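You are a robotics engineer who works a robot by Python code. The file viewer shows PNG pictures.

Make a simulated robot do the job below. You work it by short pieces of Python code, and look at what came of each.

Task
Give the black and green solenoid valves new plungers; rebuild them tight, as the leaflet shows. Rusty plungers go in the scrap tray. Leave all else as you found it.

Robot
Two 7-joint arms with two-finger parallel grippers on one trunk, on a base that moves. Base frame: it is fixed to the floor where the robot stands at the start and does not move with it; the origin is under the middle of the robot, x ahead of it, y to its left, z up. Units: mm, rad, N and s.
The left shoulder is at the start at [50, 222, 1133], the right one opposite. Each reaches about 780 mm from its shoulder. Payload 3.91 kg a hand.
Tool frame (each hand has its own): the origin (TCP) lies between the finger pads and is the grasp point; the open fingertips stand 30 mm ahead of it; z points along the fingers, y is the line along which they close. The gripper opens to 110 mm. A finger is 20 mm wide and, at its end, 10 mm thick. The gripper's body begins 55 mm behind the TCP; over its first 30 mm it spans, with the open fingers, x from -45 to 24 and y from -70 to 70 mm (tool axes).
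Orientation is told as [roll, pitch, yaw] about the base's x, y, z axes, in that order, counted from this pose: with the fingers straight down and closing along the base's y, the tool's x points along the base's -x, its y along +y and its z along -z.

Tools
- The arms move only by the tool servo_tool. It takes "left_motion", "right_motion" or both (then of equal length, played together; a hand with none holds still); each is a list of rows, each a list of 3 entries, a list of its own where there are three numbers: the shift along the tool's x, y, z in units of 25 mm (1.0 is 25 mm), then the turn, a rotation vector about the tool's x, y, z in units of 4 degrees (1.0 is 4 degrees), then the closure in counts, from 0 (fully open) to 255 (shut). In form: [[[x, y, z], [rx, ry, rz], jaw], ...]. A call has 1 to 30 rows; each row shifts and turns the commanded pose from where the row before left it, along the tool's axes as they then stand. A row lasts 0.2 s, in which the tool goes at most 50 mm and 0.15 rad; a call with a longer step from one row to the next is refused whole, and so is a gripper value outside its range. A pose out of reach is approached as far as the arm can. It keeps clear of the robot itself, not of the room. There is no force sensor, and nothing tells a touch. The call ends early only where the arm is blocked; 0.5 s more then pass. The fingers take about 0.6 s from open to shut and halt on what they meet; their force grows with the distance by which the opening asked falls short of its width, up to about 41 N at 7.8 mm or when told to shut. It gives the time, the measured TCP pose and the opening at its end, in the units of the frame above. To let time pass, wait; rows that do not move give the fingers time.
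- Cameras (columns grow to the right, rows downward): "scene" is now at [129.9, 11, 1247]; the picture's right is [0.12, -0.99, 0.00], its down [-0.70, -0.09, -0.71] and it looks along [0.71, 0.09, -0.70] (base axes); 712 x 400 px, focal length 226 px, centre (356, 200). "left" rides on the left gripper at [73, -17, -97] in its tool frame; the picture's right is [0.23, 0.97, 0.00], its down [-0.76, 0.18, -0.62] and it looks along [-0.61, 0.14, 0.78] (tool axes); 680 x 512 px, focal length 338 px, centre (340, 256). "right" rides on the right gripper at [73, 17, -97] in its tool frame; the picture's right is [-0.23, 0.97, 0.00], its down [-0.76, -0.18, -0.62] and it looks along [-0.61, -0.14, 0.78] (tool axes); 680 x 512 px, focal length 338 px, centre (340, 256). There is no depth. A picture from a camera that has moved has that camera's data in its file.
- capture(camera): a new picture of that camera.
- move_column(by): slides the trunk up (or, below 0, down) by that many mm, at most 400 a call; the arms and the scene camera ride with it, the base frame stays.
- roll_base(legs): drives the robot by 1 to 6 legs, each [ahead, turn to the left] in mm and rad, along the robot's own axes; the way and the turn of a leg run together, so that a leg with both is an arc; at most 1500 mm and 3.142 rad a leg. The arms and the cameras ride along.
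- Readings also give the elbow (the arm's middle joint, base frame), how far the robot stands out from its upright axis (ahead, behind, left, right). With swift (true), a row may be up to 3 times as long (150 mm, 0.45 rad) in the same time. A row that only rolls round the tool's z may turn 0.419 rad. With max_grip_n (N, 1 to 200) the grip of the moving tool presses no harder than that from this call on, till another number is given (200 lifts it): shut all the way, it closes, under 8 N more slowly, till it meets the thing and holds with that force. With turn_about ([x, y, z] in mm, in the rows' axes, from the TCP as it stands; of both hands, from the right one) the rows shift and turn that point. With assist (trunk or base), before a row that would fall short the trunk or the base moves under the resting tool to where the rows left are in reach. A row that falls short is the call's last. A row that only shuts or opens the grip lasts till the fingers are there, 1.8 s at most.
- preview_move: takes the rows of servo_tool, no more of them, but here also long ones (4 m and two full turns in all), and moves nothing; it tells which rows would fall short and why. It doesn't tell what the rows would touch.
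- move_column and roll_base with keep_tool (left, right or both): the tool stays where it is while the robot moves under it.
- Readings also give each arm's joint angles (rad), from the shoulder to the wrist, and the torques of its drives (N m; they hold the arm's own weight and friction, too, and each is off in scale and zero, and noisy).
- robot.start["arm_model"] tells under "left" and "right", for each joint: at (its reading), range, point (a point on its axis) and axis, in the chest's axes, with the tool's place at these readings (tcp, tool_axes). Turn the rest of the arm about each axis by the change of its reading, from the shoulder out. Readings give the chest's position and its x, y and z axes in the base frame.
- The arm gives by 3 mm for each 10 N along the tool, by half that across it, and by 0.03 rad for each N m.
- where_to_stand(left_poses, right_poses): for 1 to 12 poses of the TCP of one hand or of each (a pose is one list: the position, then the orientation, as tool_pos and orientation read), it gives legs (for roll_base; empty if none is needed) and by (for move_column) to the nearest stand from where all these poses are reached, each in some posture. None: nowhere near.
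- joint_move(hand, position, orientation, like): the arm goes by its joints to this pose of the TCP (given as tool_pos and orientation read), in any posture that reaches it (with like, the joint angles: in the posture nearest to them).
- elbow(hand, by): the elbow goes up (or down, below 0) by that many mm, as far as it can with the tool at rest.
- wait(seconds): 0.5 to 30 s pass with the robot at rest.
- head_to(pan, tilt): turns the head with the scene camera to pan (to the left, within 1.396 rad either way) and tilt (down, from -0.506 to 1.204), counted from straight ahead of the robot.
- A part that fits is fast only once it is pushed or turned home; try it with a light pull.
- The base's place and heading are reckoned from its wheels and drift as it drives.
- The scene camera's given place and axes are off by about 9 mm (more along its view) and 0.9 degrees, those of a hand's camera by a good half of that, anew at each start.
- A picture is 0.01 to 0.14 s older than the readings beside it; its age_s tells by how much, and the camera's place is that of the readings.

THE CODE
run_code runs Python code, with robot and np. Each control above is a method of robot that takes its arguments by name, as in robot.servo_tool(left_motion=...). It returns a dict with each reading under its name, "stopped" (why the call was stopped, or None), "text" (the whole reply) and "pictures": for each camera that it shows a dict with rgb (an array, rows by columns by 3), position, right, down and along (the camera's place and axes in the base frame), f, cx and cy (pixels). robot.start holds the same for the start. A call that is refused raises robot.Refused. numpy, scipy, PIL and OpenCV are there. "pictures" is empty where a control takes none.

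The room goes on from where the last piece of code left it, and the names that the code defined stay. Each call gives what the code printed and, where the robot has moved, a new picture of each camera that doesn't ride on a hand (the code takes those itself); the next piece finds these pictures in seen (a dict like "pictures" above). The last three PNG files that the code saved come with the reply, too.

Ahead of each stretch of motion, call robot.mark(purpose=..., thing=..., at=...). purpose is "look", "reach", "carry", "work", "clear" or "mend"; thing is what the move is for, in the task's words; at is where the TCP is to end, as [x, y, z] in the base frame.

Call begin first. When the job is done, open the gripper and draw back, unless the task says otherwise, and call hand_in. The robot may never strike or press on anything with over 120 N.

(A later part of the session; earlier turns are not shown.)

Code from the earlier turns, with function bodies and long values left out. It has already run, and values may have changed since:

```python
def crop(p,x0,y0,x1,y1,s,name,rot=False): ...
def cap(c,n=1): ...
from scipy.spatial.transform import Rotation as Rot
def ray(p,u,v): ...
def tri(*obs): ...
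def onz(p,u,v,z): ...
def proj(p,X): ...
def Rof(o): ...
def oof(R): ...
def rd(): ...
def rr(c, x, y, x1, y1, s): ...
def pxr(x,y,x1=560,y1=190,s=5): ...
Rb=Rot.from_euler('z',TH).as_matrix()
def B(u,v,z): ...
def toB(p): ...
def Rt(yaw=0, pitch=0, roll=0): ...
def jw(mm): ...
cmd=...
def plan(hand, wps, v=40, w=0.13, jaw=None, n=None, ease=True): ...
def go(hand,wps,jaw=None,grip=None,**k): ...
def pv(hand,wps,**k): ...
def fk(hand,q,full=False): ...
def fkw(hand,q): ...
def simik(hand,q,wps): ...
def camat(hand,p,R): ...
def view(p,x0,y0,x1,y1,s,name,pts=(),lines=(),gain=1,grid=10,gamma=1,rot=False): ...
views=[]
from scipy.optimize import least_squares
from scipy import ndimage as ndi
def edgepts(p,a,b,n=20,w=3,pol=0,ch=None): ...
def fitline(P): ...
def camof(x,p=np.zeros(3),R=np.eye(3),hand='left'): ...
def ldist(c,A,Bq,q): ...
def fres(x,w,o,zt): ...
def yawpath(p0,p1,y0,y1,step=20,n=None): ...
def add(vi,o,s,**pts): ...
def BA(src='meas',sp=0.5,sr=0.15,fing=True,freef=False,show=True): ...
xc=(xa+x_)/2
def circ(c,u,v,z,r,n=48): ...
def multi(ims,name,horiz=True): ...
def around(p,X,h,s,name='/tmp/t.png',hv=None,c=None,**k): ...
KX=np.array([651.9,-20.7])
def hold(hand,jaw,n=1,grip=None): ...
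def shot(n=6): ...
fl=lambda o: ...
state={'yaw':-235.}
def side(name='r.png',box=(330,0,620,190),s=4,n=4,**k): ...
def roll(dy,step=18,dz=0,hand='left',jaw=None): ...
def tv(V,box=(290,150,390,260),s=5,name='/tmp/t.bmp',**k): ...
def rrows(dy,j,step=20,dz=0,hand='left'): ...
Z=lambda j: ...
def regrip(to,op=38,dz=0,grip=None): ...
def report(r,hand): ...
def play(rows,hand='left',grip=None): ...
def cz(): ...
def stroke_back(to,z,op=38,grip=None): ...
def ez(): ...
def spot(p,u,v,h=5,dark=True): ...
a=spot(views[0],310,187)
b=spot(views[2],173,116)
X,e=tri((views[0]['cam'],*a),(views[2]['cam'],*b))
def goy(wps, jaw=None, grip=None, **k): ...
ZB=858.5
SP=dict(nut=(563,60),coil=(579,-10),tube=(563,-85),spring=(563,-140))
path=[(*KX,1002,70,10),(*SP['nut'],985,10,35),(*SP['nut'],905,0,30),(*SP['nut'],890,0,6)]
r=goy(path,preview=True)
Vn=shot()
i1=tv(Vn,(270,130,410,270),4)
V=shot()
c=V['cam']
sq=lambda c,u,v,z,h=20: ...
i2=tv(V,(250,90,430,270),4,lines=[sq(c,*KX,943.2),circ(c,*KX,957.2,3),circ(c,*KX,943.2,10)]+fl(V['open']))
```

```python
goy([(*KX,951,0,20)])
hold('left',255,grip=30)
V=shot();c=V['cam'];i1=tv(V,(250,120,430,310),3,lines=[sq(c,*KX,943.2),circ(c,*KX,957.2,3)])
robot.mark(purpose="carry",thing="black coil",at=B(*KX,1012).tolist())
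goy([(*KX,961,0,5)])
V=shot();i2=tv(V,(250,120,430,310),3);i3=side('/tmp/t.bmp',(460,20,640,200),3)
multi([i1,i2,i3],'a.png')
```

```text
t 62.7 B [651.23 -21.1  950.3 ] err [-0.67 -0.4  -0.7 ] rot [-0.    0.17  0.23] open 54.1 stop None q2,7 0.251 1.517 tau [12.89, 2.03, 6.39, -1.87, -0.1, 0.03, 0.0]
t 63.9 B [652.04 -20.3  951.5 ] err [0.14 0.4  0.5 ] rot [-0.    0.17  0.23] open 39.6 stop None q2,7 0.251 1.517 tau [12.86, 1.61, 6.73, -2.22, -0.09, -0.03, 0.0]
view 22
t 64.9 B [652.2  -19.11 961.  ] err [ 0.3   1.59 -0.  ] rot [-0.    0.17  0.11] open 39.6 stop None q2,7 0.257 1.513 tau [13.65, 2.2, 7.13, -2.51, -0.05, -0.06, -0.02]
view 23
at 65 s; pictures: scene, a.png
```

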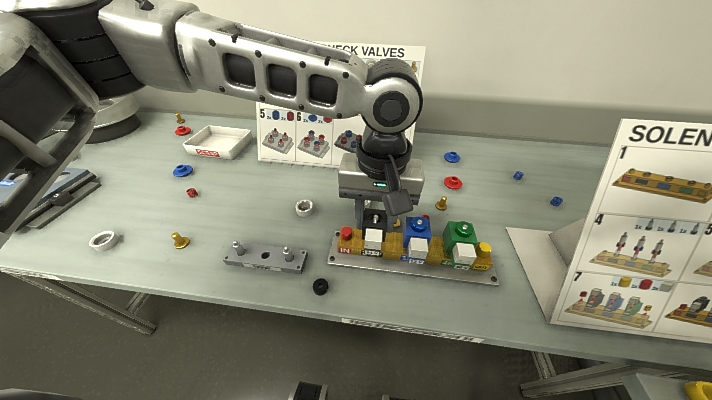

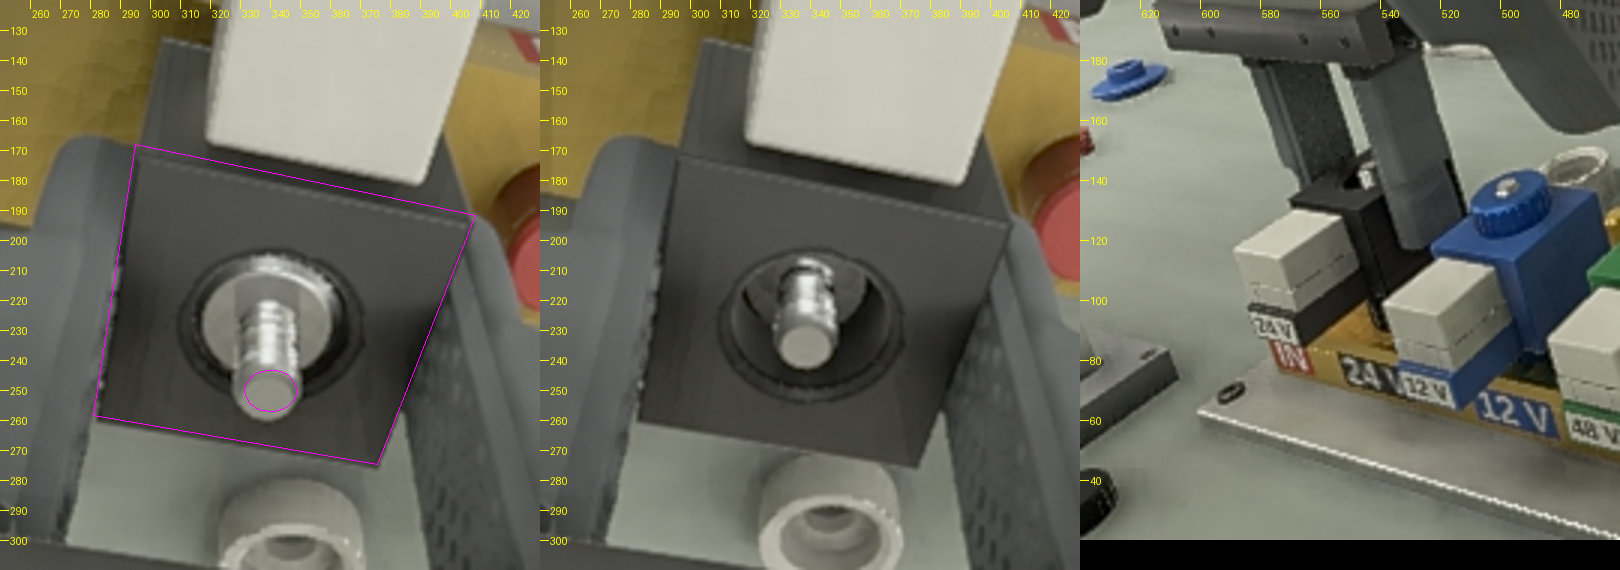

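```python
robot.mark(purpose="carry",thing="black coil",at=B(*SP['coil'],904).tolist())
goy([(*KX,1012,0,15),(*SP['coil'],1005,0,30),(*SP['coil'],916,0,30),(*SP['coil'],904,0,5)])
V=shot();c=V['cam'];i1=tv(V,(200,0,480,310),2);i3=side('/tmp/t.bmp',(460,0,680,200),3)
multi([i1,i3],'a.png')
```

```text
t 67.8 B [575.89  -9.59 905.  ] err [-3.11  0.41  1.  ] rot [-0.    0.17  0.23] open 39.6 stop None q2,7 0.251 1.796 tau [11.32, 1.1, 6.38, -1.96, -0.15, 0.07, -0.03]
view 24
at 68 s; pictures: scene, a.png
```

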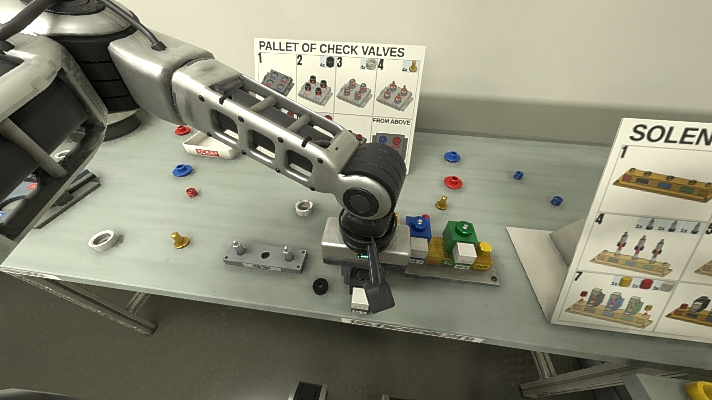

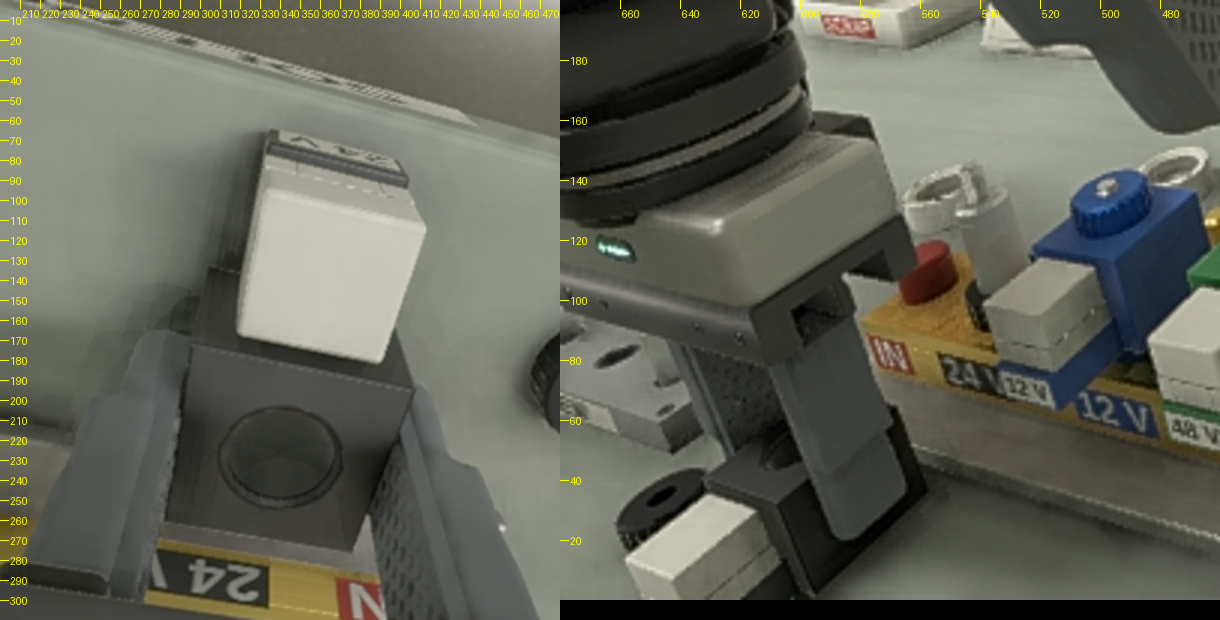

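```python
robot.mark(purpose="clear",thing="black coil",at=B(*SP['coil'],904).tolist())
hold('left',jw(54));Vc_=shot();i1=tv(Vc_,(200,0,480,310),2)
robot.mark(purpose="reach",thing="black core tube",at=B(*KX,1000).tolist())
goy([(*SP['coil'],940,0,20),(590,-12,1000,0,40),(*KX,1003,-60,40)],jaw=jw(54))
V=shot();c=V['cam'];i2=tv(V,(250,60,430,240),4,lines=[circ(c,*KX,957.2,3),circ(c,*KX,942,9),circ(c,*KX,906,9),circ(c,*KX,906,14)])
i3=side('/tmp/t.bmp',(500,60,600,170),5)
multi([i1,i2,i3],'a.png')
```

```text
t 68.4 B [575.97  -9.7  904.8 ] err [-3.03  0.3   0.8 ] rot [-0.11  0.17  0.23] open 54.6 stop None q2,7 0.251 1.796 tau [11.52, 1.36, 5.98, -1.49, -0.04, -0.03, 0.01]
view 25
t 71.3 B [ 651.6   -20.65 1004.  ] err [-0.3   0.05  1.  ] rot [-0.14  0.12 -0.1 ] open 54.6 stop None q2,7 0.271 0.457 tau [12.45, 1.12, 6.55, -2.22, -0.17, -0.02, -0.05]
view 26
at 71 s; pictures: scene, a.png
```

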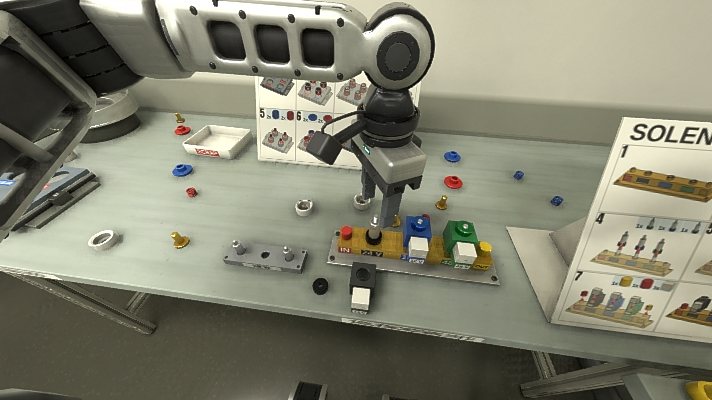

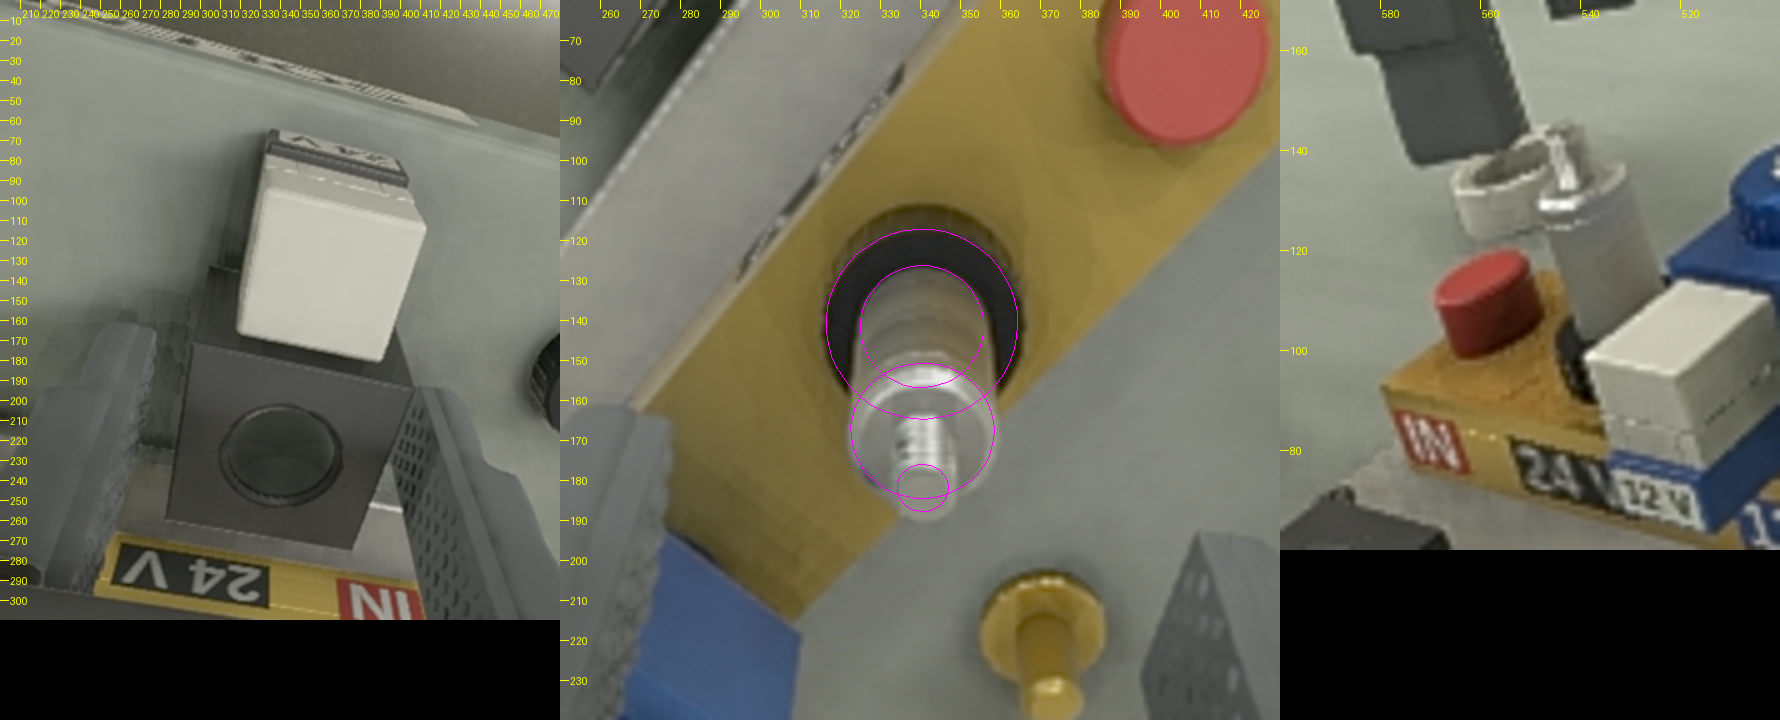

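```python
X,e=tri((views[0]['cam'],299.6,139.7),(views[1]['cam'],378.6,3));print(toB(X),e)
for z in (885,888,891,894): print(z,toB(onz(views[0]['cam'],299.6,139.7,z)),toB(onz(views[0]['cam'],309,82.6,z)),toB(onz(views[1]['cam'],301,3,z)),toB(onz(views[1]['cam'],302.5,88,z)),toB(onz(views[1]['cam'],370.5,90,z)))
robot.mark(purpose="reach",thing="black core tube",at=B(*KX,926).tolist())
goy([(*KX,965,-150,20)],jaw=jw(42))
V=shot();c=V['cam'];tv(V,(270,100,410,260),6,'a.png',lines=[circ(c,*KX,957.2,3),circ(c,*KX,942,9.5),circ(c,*KX,905.5,15),circ(c,*KX,893,15)],gamma=0.5)
```

```text
[673.82  43.01 892.09] [0.2, 0.2]
885 [676.5   42.96 885.  ] [631.4   43.34 885.  ] [629.72  40.5  885.  ] [629.56  -4.56 885.  ] [674.6   -3.68 885.  ]
888 [675.37  43.07 888.  ] [630.75  43.44 888.  ] [629.98  40.62 888.  ] [629.83  -3.88 888.  ] [674.31  -3.02 888.  ]
891 [674.23  43.18 891.  ] [630.09  43.54 891.  ] [630.25  40.74 891.  ] [630.09  -3.21 891.  ] [674.02  -2.36 891.  ]
894 [673.1   43.28 894.  ] [629.43  43.65 894.  ] [630.52  40.86 894.  ] [630.36  -2.54 894.  ] [673.74  -1.7  894.  ]
t 74.1 B [650.47 -20.8  965.5 ] err [-1.43 -0.1   0.5 ] rot [ 0.06 -0.23 -0.  ] open 41.6 stop None q2,7 0.271 -1.075 tau [13.5, 0.93, 7.16, -1.85, -0.01, -0.1, 0.01]
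view 27
at 74 s; pictures: scene, a.png
```

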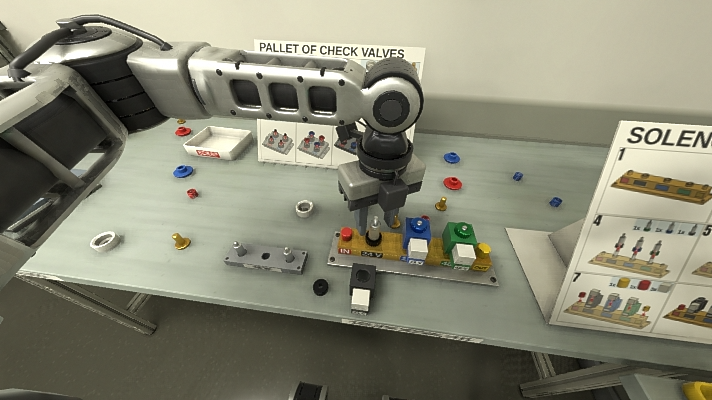

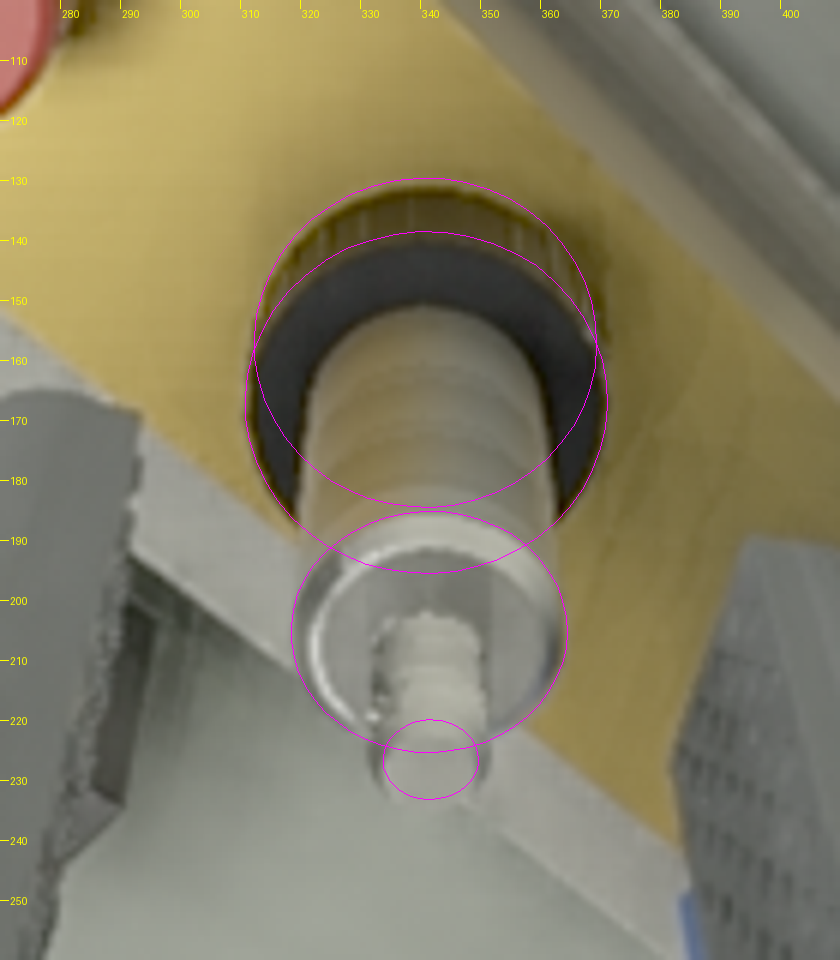

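```python
goy([(*KX,932,-225,20),(*KX,925,-245,4)])
robot.mark(purpose="work",thing="black core tube",at=B(*KX,925).tolist())
hold('left',255,grip=200);TB=(280,140,400,320)
ims=[tv(shot(),TB,3)]
play(rrows(45,255,step=10));ims.append(tv(shot(),TB,3))
play(rrows(270,255,dz=4));ims.append(tv(shot(),TB,3))
ims.append(side('/tmp/t.bmp',(480,50,620,230),3))
multi(ims,'a.png')
```

```text
t 77.1 B [650.85 -20.95 924.6 ] err [-1.05 -0.25 -0.4 ] rot [ 0.02 -0.05 -0.01] open 41.6 stop None q2,7 0.271 -2.73 tau [12.36, 1.42, 6.92, -0.92, -0.17, 0.02, -0.03]
t 77.8 B [652.72 -20.49 924.  ] err [ 0.82  0.21 -1.  ] rot [ 0.16  0.07 -0.18] open 29.1 stop None q2,7 0.271 -2.735 tau [13.12, 0.79, 6.66, -1.4, 0.03, 0.02, -0.04]
view 28
yaw -200 t 79.2 B [652.5  -20.66 924.1 ] err [ 0.6   0.04 -0.9 ] rot [0.   0.18 0.08] open 29.1 stop None q2,7 0.271 -1.948 tau [12.58, 0.67, 6.64, -1.58, -0.19, -0.17, 0.04]
view 29
yaw 70 t 82.6 B [651.01 -20.47 925.9 ] err [-0.89  0.23 -3.1 ] rot [ 0.03 -0.07  0.02] open 29.1 stop None q2,7 0.269 2.766 tau [14.46, 0.42, 8.75, -0.79, 0.47, -0.13, -0.02]
view 30
at 83 s; pictures: scene, a.png
```

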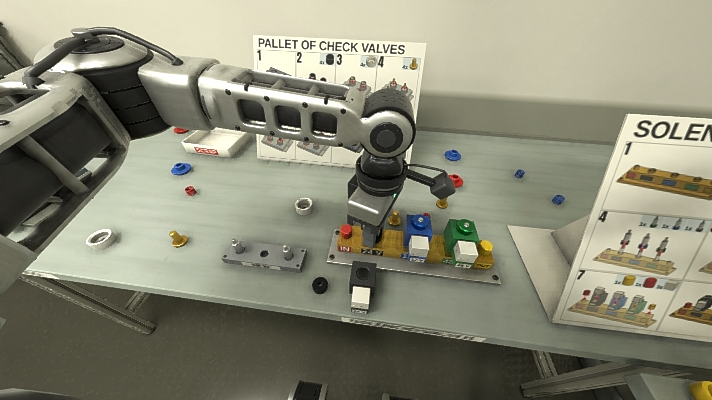

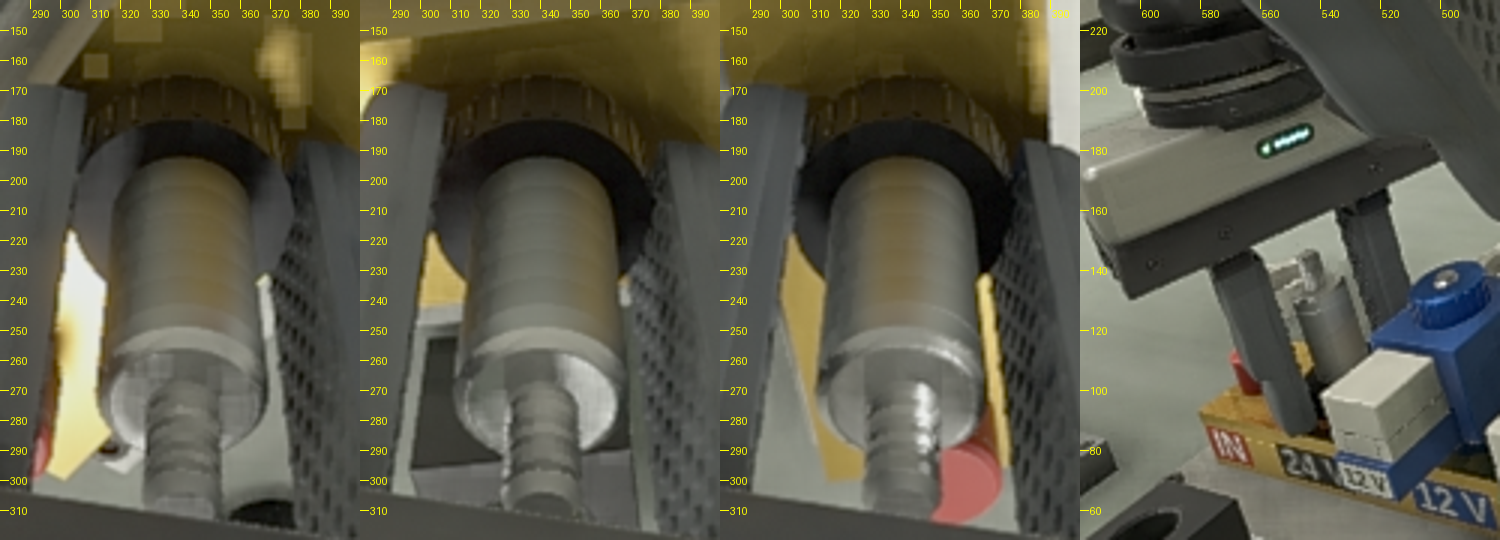

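```python
tot=315;zg=925;ims=[]
for k in range(3):
    zg+=1.2
    robot.mark(purpose="work",thing="black core tube",at=B(*KX,zg).tolist())
    stroke_back(-245,zg,op=41);ims.append(tv(shot(),TB,2))
    play(rrows(315,255,dz=5));tot+=315;ims.append(tv(shot(),TB,2))
    if ez()>-1.8: break
print(tot);multi(ims,'a.png')
```

```text
yaw -245 t 87.0 B [650.78 -20.74 926.4 ] err [-1.12 -0.04  0.2 ] rot [ 0.38 -0.14 -0.18] open 28.9 stop None q2,7 0.269 -2.733 tau [12.51, -0.16, 6.75, -0.75, 0.4, 0.19, -0.01]
view 31
yaw 70 t 90.8 B [652.4  -20.65 927.5 ] err [ 0.5   0.05 -3.7 ] rot [0.13 0.01 0.02] open 28.9 stop None q2,7 0.265 2.763 tau [14.55, 0.86, 8.66, -0.77, 0.62, 0.05, 0.05]
view 32
yaw -245 t 95.2 B [652.07 -20.91 927.5 ] err [ 0.17 -0.21  0.1 ] rot [ 0.18 -0.11  0.05] open 29.0 stop None q2,7 0.271 -2.73 tau [12.48, 0.87, 6.8, -0.27, 0.33, 0.18, 0.06]
view 33
yaw 70 t 99.1 B [652.58 -20.07 928.5 ] err [ 0.68  0.63 -3.9 ] rot [-0.15 -0.07  0.07] open 29.0 stop None q2,7 0.267 2.761 tau [15.91, 0.64, 9.57, -1.2, 0.55, -0.09, 0.01]
view 34
yaw -245 t 103.5 B [652.24 -19.52 928.9 ] err [0.34 1.18 0.3 ] rot [-0.12  0.13 -0.47] open 28.7 stop None q2,7 0.276 -2.744 tau [12.65, -0.18, 6.9, -1.3, 0.21, 0.2, -0.02]
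view 35
yaw 70 t 107.3 B [651.08 -21.49 933.1 ] err [-0.82 -0.79 -0.5 ] rot [-0.01  0.13 -0.27] open 28.4 stop None q2,7 0.265 2.751 tau [13.39, 1.11, 7.16, -1.53, -0.06, -0.07, -0.03]
view 36
1260
at 107 s; pictures: scene, a.png
```

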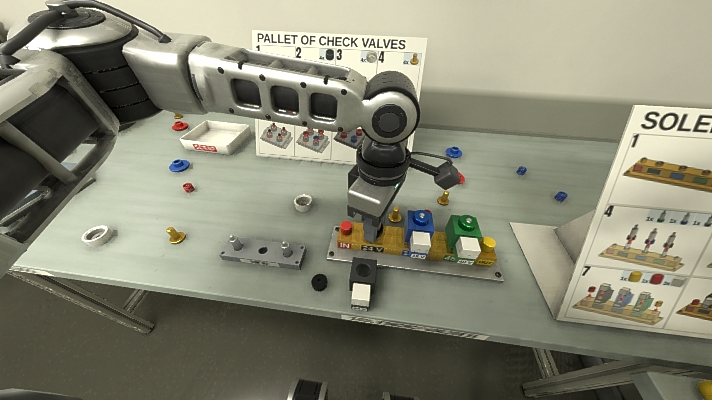

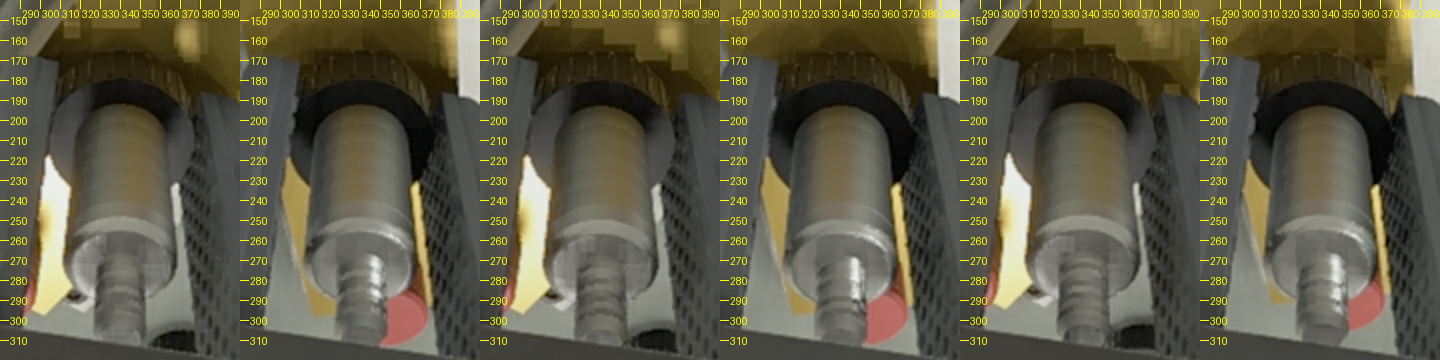

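```python
SP['tube']=(558,-88);SP['spring']=(558,-145)
robot.mark(purpose="carry",thing="black core tube",at=B(*SP['tube'],891).tolist())
goy([(*KX,990,70,8)])
V=shot();c=V['cam']
multi([tv(V,(270,70,410,320),3),side('/tmp/t.bmp',(490,60,610,200),5)],'a.png')
```

```text
t 109.4 B [651.44 -19.52 989.8 ] err [-0.46  1.18 -0.2 ] rot [-0.12  0.17 -0.5 ] open 28.4 stop None q2,7 0.272 2.728 tau [13.08, 1.89, 6.88, -2.38, -0.03, -0.04, -0.04]
view 37
at 109 s; pictures: scene, a.png
```

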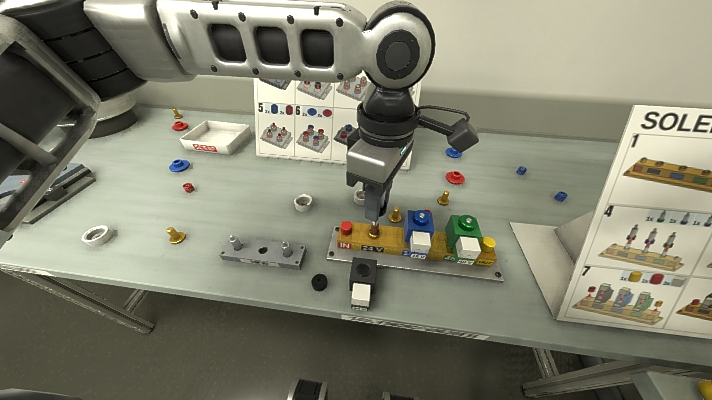

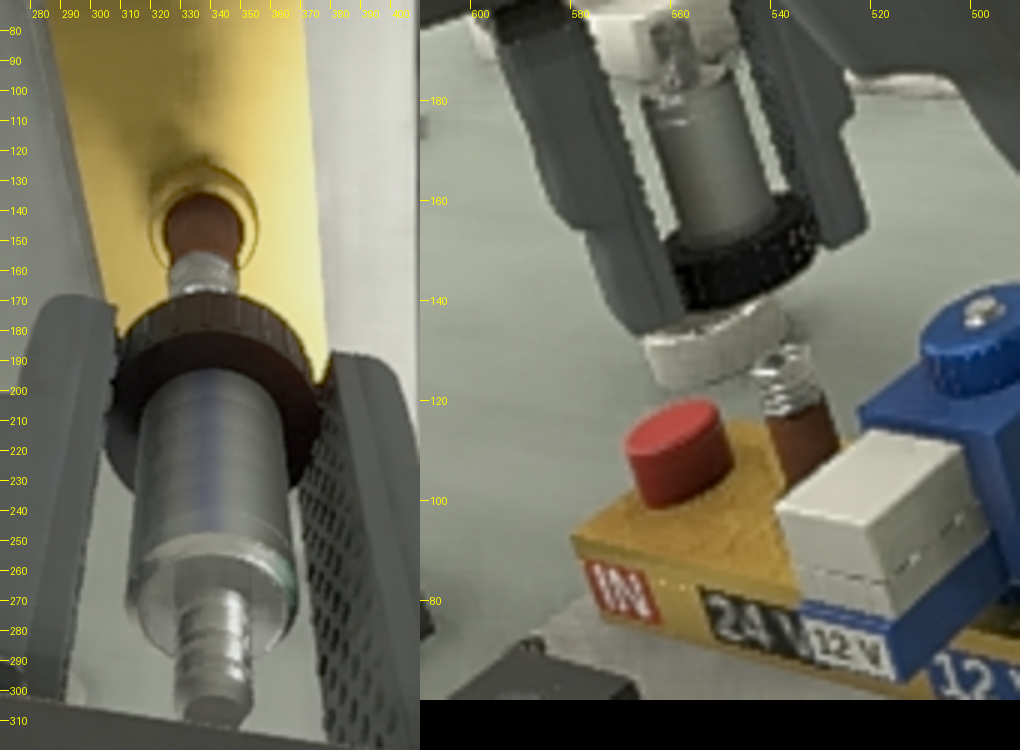

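```python
goy([(570,-70,992,10,30),(*SP['tube'],975,0,30),(*SP['tube'],903,0,30),(*SP['tube'],891,0,4)])
V=shot();c=V['cam']
multi([tv(V,(270,110,410,320),3),side('/tmp/t.bmp',(440,0,680,200),3)],'a.png')
```

```text
t 112.7 B [556.91 -87.3  891.  ] err [-1.09  0.7  -0.  ] rot [-0.17  0.17 -0.23] open 28.4 stop None q2,7 0.014 1.895 tau [11.25, 0.47, 6.68, -1.09, -0.14, 0.03, 0.0]
view 38
at 113 s; pictures: scene, a.png
```

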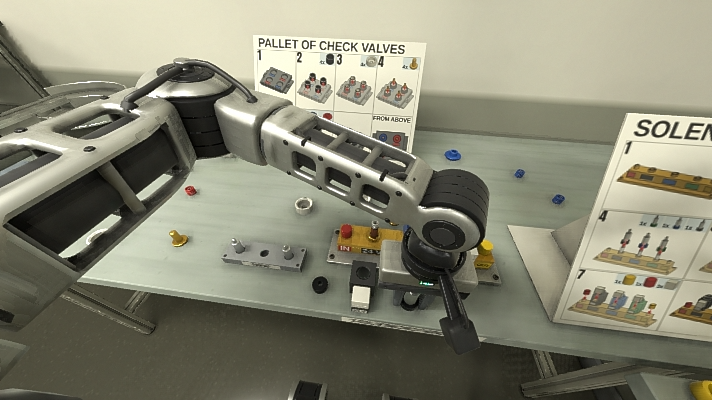

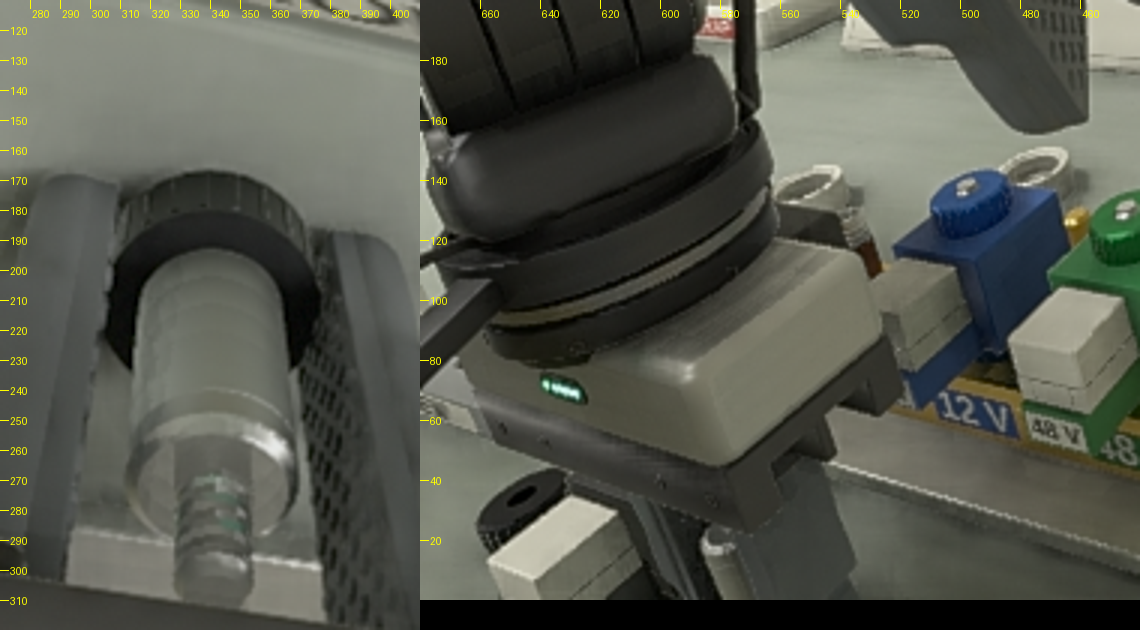

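```python
robot.mark(purpose="clear",thing="black core tube",at=B(*SP['tube'],965).tolist())
hold('left',jw(42));Vt=shot();i1=tv(Vt,(270,110,410,320),3)
goy([(*SP['tube'],962,0,25)]+[(580,-70,988,0,35),(*KX,985,0,35)])
V=shot();c=V['cam']
i2=tv(V,(300,110,380,200),7,lines=[circ(c,*KX,892,10),circ(c,*KX,897,10),circ(c,*KX,922,6.5),circ(c,*KX,934,6)])
multi([i1,i2,side('/tmp/t.bmp',(510,80,570,150),9,n=8)],'a.png')
```

```text
t 113.3 B [556.9 -87.4 891. ] err [-1.1  0.6 -0. ] rot [-0.17  0.17 -0.23] open 42.5 stop None q2,7 0.012 1.895 tau [11.17, 0.88, 6.65, -1.15, -0.1, 0.05, -0.02]
view 39
t 116.0 B [652.19 -21.53 985.  ] err [ 0.29 -0.83 -0.  ] rot [-0.17  0.17 -0.23] open 42.5 stop None q2,7 0.272 1.532 tau [12.95, 0.87, 6.61, -1.8, -0.1, 0.0, 0.01]
view 40
at 116 s; pictures: scene, a.png
```

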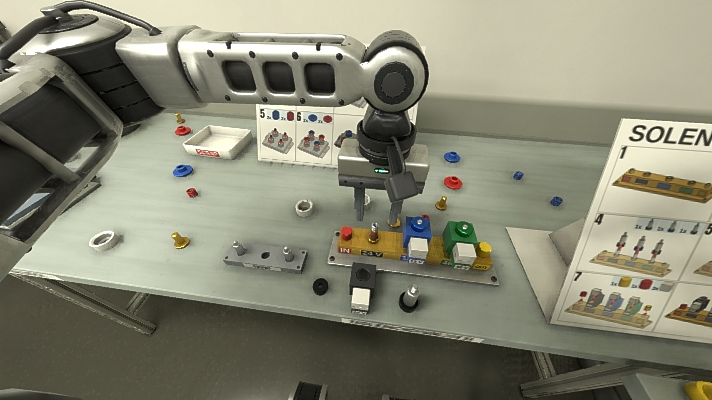

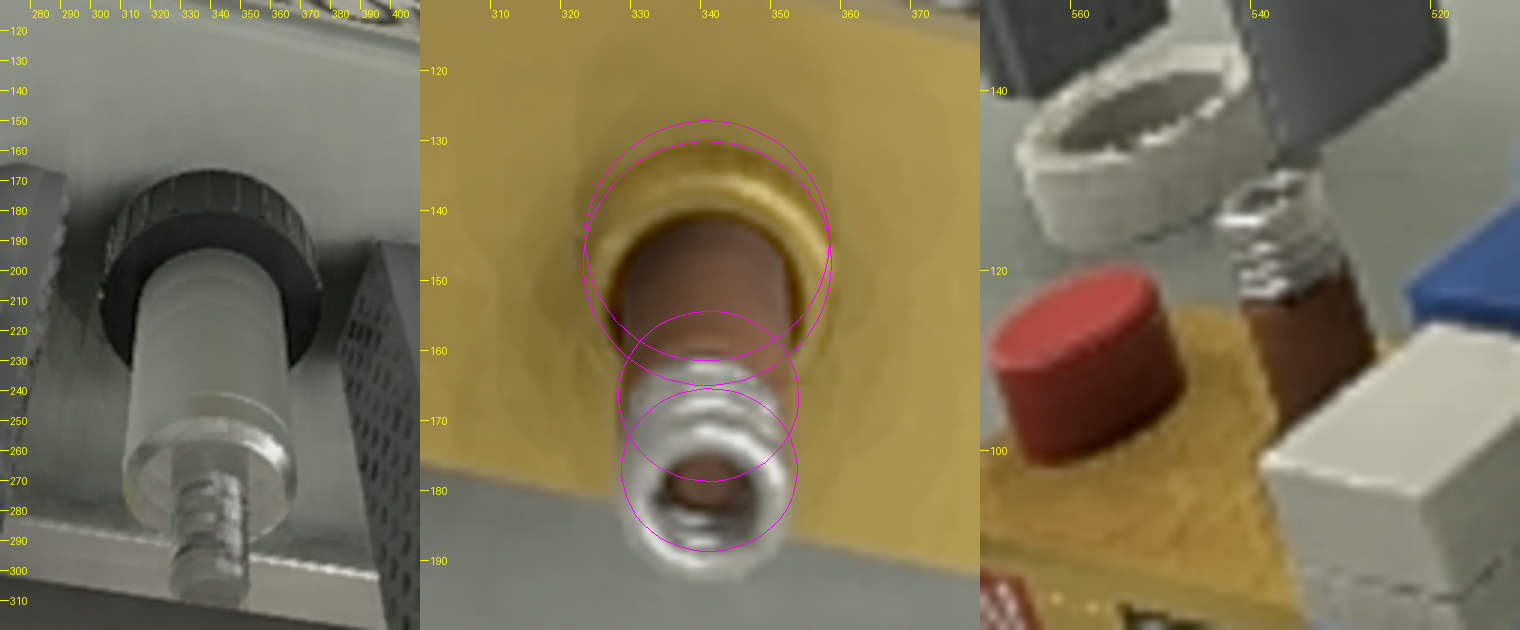

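```python
# fixed edges of the block (bench axes) for refining a camera's pose
def rect(u0,u1,v0,v1,z): return [((u0,v0,z),(u1,v0,z)),((u1,v0,z),(u1,v1,z)),((u1,v1,z),(u0,v1,z)),((u0,v1,z),(u0,v0,z))]
def cseg(u,v,z,r,n=24): 
    a=np.linspace(0,2*np.pi,n+1);return [((u+r*np.cos(a[i]),v+r*np.sin(a[i]),z),(u+r*np.cos(a[i+1]),v+r*np.sin(a[i+1]),z)) for i in range(n)]
SEG=rect(631.95,671.85,-112.6,-72.7,943.3)+rect(606.2,629.5,-105.1,-79.9,941.2)+[((674,43.2,892),(674,-60,892)),((674,43.2,892),(630,43.2,892))]+cseg(651.9,29.6,905.7,9.5)+[((606.3,58.7,864.7),(680.8,58.7,864.7)),((606.3,58.7,864.7),(606.3,-240,864.7))]
V=views[40];c=V['cam']
view(V,60,0,480,260,3,'a.png',lines=[[proj(c,B(*a)),proj(c,B(*b))] for a,b in SEG],grid=20,gamma=0.8)
V=views[0];c=V['cam']
view(V,20,0,350,160,4,'b.png',lines=[[proj(c,B(*a)),proj(c,B(*b))] for a,b in SEG],grid=20,gamma=0.8)
```

```text
at 116 s; pictures: a.png, b.png
```

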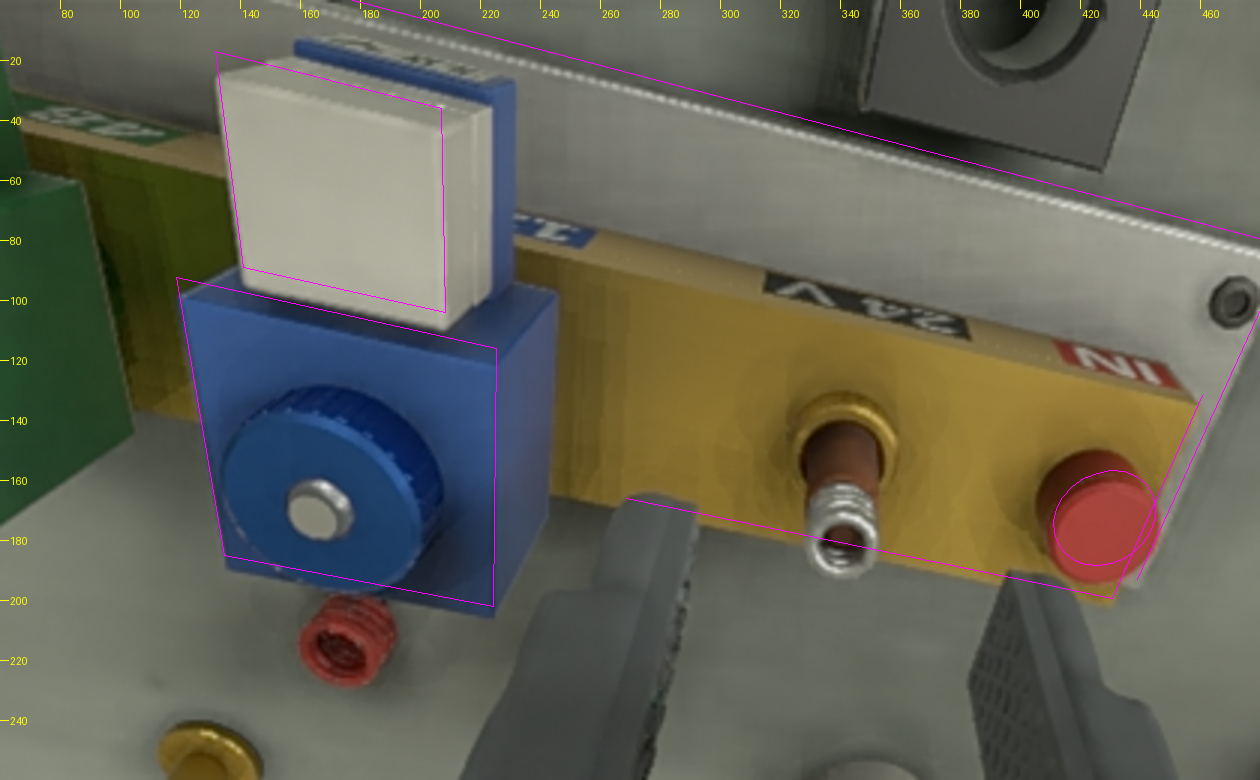

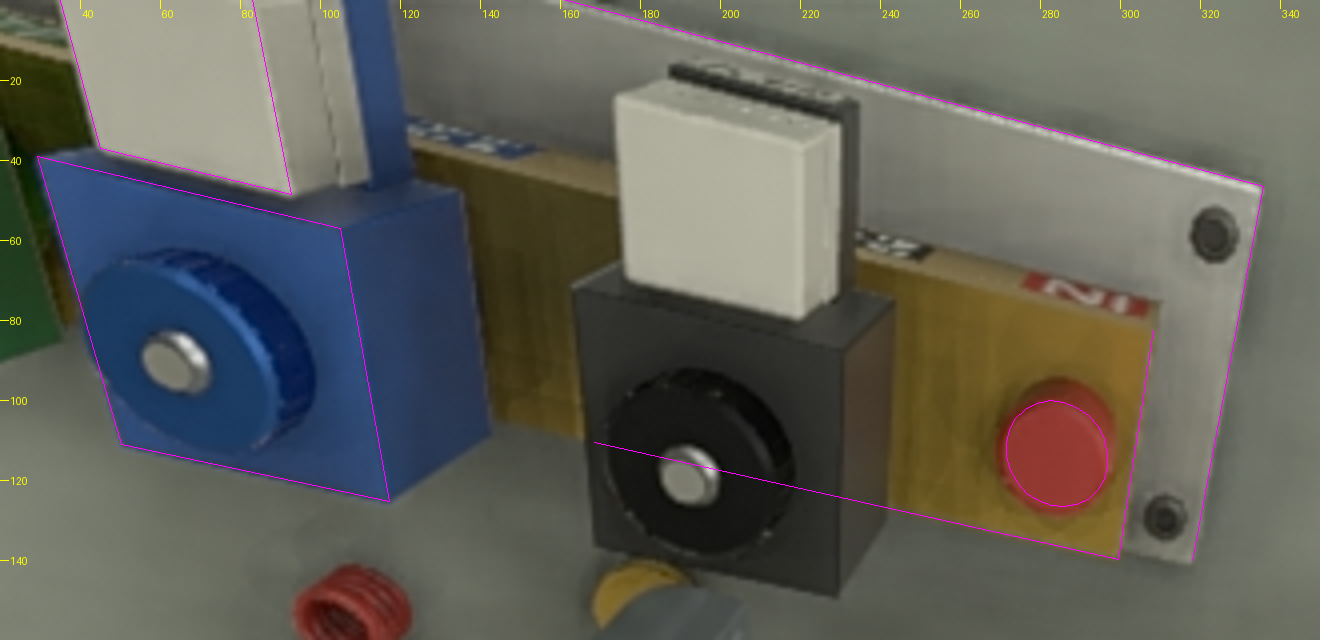

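```python
VV=dict(k=-20.7,b=-92.65,g=-164.65);UU=651.9
present=dict(k=False,b=True,g=True)
def model():
    seg=[((674,43.2,892),(674,-228.5,892)),((674,43.2,892),(631,43.2,892)),((674,-228.5,892),(631,-228.5,892))]+cseg(UU,29.6,905.7,10.7,16)+cseg(UU,-214.9,905.7,10.7,16)
    seg+=[((606.3,58.7,864.7),(680.8,58.7,864.7)),((606.3,58.7,864.7),(606.3,-244,864.7)),((606.3,-244,864.7),(680.8,-244,864.7))]
    box=[((630.5,-228,864),(673.5,42.7,891.5))]
    for n,v in VV.items():
        if present[n] and n=='b' or present[n]=='fix':
            seg+=rect(UU-19.95,UU+19.95,v-19.95,v+19.95,943.3)+rect(606.2,629.5,v-12.6,v+12.6,941.2)+cseg(UU,v,957.1,3.2,8)
        if present[n]:
            box+=[((UU-19.5,v-19.5,905),(UU+19.5,v+19.5,942.8)),((604,v-12.2,905),(632,v+12.2,940.7)),((UU-13,v-13,943.5),(UU+13,v+13,955))]
        else: box+=[((UU-15,v-15,892.5),(UU+15,v+15,958))]
    return seg,box
def hitbox(o,X,lo,hi):
    d=X-o;d=np.where(np.abs(d)<1e-9,1e-9,d);t1=(np.array(lo)-o)/d;t2=(np.array(hi)-o)/d
    tn=np.minimum(t1,t2).max(1);tf=np.maximum(t1,t2).min(1);return (tn<tf)&(tn<0.998)&(tf>0)
def projN(c,X):
    d=X-c['position'];z=d@c['along'];return np.c_[c['cx']+c['f']*(d@c['right'])/z,c['cy']+c['f']*(d@c['down'])/z]
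def edgefit(p,seg,box,cam0,pose,op=None,held=None,sp=1.5,sr=0.2,mask=None,wins=(7,4,2.5),verbose=True):
    p0,R_=pose;X=[];T=[]
    for a,b in seg:
        a=np.array(a,float);b=np.array(b,float);L=np.linalg.norm(b-a);n=max(1,int(L/2.5))
        for s in (np.arange(n)+0.5)/n: X.append(a+s*(b-a));T.append((b-a)/L)
    Xb=np.array(X);Tb=np.array(T);Xw=Xb@Rb.T;Tw=Tb@Rb.T
    mk=lambda x:cam0(p0+x[:3],Rot.from_rotvec(x[3:]).as_matrix()@R_)
    c=mk(np.zeros(6));ok=np.ones(len(Xb),bool);ob=toB(c['position'])
    for lo,hi in box: ok&=~hitbox(ob,Xb,lo,hi)
    Xt=(Xw-p0)@R_;ot=R_.T@(c['position']-p0);tb=[((-47,-75,-140),(27,75,-52))]
    if op is not None: tb+=[((-13,op/2-3,-60),(13,op/2+22,33)),((-13,-op/2-22,-60),(13,-op/2+3,33))]
    if held is not None: tb+=held
    for lo,hi in tb: ok&=~hitbox(ot,Xt,lo,hi)
    q=projN(c,Xw);ok&=(q[:,0]>9)&(q[:,0]<671)&(q[:,1]>9)&(q[:,1]<503)&((Xw-c['position'])@c['along']>20)
    Xw=Xw[ok];Tw=Tw[ok];img=np.sqrt(np.clip(p['rgb'],1,None));x=np.zeros(6)
    for w in wins:
        c=mk(x);q=projN(c,Xw);t=projN(c,Xw+Tw)-q;t/=np.linalg.norm(t,axis=1)[:,None];nn=np.c_[-t[:,1],t[:,0]];s=np.arange(-w-1,w+1.01,0.1);G=0
        for ch in range(3):
            prof=0
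            for dt in (-1.2,0,1.2):
                Q=q[:,None,:]+dt*t[:,None,:]+s[None,:,None]*nn[:,None,:];prof=prof+ndi.map_coordinates(img[:,:,ch],[Q[...,1]-0.5,Q[...,0]-0.5],order=1,mode='nearest')
            G=G+(ndi.gaussian_filter1d(prof,5,axis=1,order=1,mode='nearest')*10/3)**2
        G=np.sqrt(G);Gw=G*np.exp(-0.5*(s/w)**2)[None,:];k=np.argmax(Gw,1)
        for i in range(len(k)):
            lo=max(k[i]-6,0);k[i]=lo+np.argmax(G[i,lo:k[i]+7])
        g=G[np.arange(len(k)),k];E=q+s[k][:,None]*nn;wt=np.clip((g-0.15)/0.5,0,1)
        f=lambda x:np.r_[wt*((projN(mk(x),Xw)-E)*nn).sum(1)/0.5,x[:3]/sp*1.5,np.degrees(x[3:])/sr*1.5]
        so=least_squares(f,x,loss='cauchy',f_scale=1.5 if w<5 else 3,x_scale=[1,1,1,.005,.005,.005]);x=so.x
    r=so.fun[:-6]*0.5;good=wt>0.5
    pose=(p0+x[:3],Rot.from_rotvec(x[3:]).as_matrix()@R_)
    if verbose: print('  fit n',good.sum(),'med',np.median(np.abs(r[good])).round(2),'out',(np.abs(r[good])>1.2).sum(),'TCP',toB(pose[0]),end=' ')
    return pose,E[good]
def refine(V,held=None,extra=None,verbose=True):
    seg,box=model()
    if extra: seg=seg+extra
    p0=((V['tp']+V['cmd'][0])/2,Rot.from_matrix([V['tR'],V['cmd'][1]]).mean().as_matrix())
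    V['pose'],V['E']=edgefit(V,seg,box,lambda p,R:camof(xc,p,R),p0,V['open'],held,verbose=verbose);V['cam']=camof(xc,*V['pose'])
    V['d']=toB(V['pose'][0]-V['cmd'][0])
    if verbose: print('true-cmd',V['d'],'true-meas',toB(V['pose'][0]-V['tp']),'rot',np.degrees(toB(Rot.from_matrix(V['pose'][1]@V['cmd'][1].T).as_rotvec())))
    return V['cam']
present['g']='fix';present['k']='fix'
for v in [0,1,2,3]: print(v,end='');refine(views[v])
present['k']=True
for v in [4,7,8,10,21,22]: print(v,end='');refine(views[v])
present['k']=False
for v in [26,27,28,30,37,40]: print(v,end='');refine(views[v],held=[((-17,-17,-35),(17,17,35))] if v in(28,30,37) else None)
V=views[40];c=V['cam'];view(V,0,0,480,260,3,'a.png',lines=[[proj(c,B(*a)),proj(c,B(*b))] for a,b in model()[0] if a[1]>-190 and b[1]>-190],grid=20,gamma=0.8)
```

```text
0  fit n 297 med 0.24 out 17 TCP [ 638.39   68.86 1070.9 ] true-cmd [-1.61 -1.14  0.9 ] true-meas [-0.28 -1.19 -0.4 ] rot [ 0.1  -0.17  0.24]
1  fit n 287 med 0.2 out 27 TCP [ 655.06  -21.88 1030.87] true-cmd [0.06 0.12 0.87] true-meas [ 0.02  0.22 -0.93] rot [ 0.15 -0.02 -0.01]
2  fit n 291 med 0.35 out 42 TCP [654.88 -22.28 995.56] true-cmd [-0.12 -0.28  0.56] true-meas [0.23 0.47 0.26] rot [ 0.11 -0.06  0.13]
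3  fit n 232 med 0.2 out 22 TCP [651.36 -21.54 975.84] true-cmd [-0.54 -0.84  0.84] true-meas [-0.16 -0.3   1.04] rot [ 0.28 -0.13  0.06]
4  fit n 174 med 0.2 out 14 TCP [651.91 -21.17 975.33] true-cmd [ 0.01 -0.47  0.33] true-meas [ 0.45 -0.24 -0.27] rot [ 0.26 -0.23  0.16]
7  fit n 73 med 0.21 out 9 TCP [651.8  -21.12 976.28] true-cmd [-0.1  -0.42 -1.22] true-meas [-0.17 -1.84 -0.32] rot [ 0.05 -0.04  0.17]
8  fit n 145 med 0.21 out 6 TCP [652.08 -20.98 976.71] true-cmd [ 0.18 -0.28  0.71] true-meas [ 0.77  0.34 -1.29] rot [ 0.16  0.02 -0.1 ]
10  fit n 80 med 0.27 out 4 TCP [651.63 -21.28 978.05] true-cmd [-0.27 -0.58 -0.95] true-meas [ 0.15 -1.35 -0.15] rot [ 0.04 -0.19  0.12]
21  fit n 270 med 0.19 out 32 TCP [ 651.12  -20.58 1000.22] true-cmd [-0.78  0.12  0.22] true-meas [-1.   -0.88 -0.58] rot [-0.    0.21  0.06]
22  fit n 188 med 0.21 out 30 TCP [651.51 -20.57 950.18] true-cmd [-0.39  0.13 -0.82] true-meas [-0.53 -0.27 -1.32] rot [0.11 0.29 0.1 ]
26  fit n 127 med 0.22 out 7 TCP [ 650.13  -18.66 1003.48] true-cmd [-1.77  2.04  0.48] true-meas [-1.47  1.99 -0.52] rot [-0.8  -0.34 -0.25]
27  fit n 185 med 0.29 out 12 TCP [651.54 -20.36 963.84] true-cmd [-0.36  0.34 -1.16] true-meas [ 1.07  0.44 -1.66] rot [-0.09 -0.13  0.03]
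28  fit n 87 med 0.23 out 10 TCP [652.23 -21.01 924.07] true-cmd [ 0.33 -0.31 -0.93] true-meas [-0.5  -0.52  0.07] rot [ 0.12 -0.05 -0.13]
30  fit n 74 med 0.33 out 5 TCP [651.76 -21.14 925.42] true-cmd [-0.14 -0.44 -3.58] true-meas [ 0.75 -0.67 -0.48] rot [-0.07 -0.32  0.16]
37  fit n 91 med 0.19 out 1 TCP [650.48 -21.19 989.68] true-cmd [-1.42 -0.49 -0.32] true-meas [-0.96 -1.67 -0.12] rot [-0.08  0.   -0.34]
40  fit n 233 med 0.2 out 21 TCP [650.1  -21.3  984.13] true-cmd [-1.8  -0.6  -0.87] true-meas [-2.09  0.23 -0.87] rot [-0.29  0.05 -0.25]
at 116 s; pictures: a.png
```

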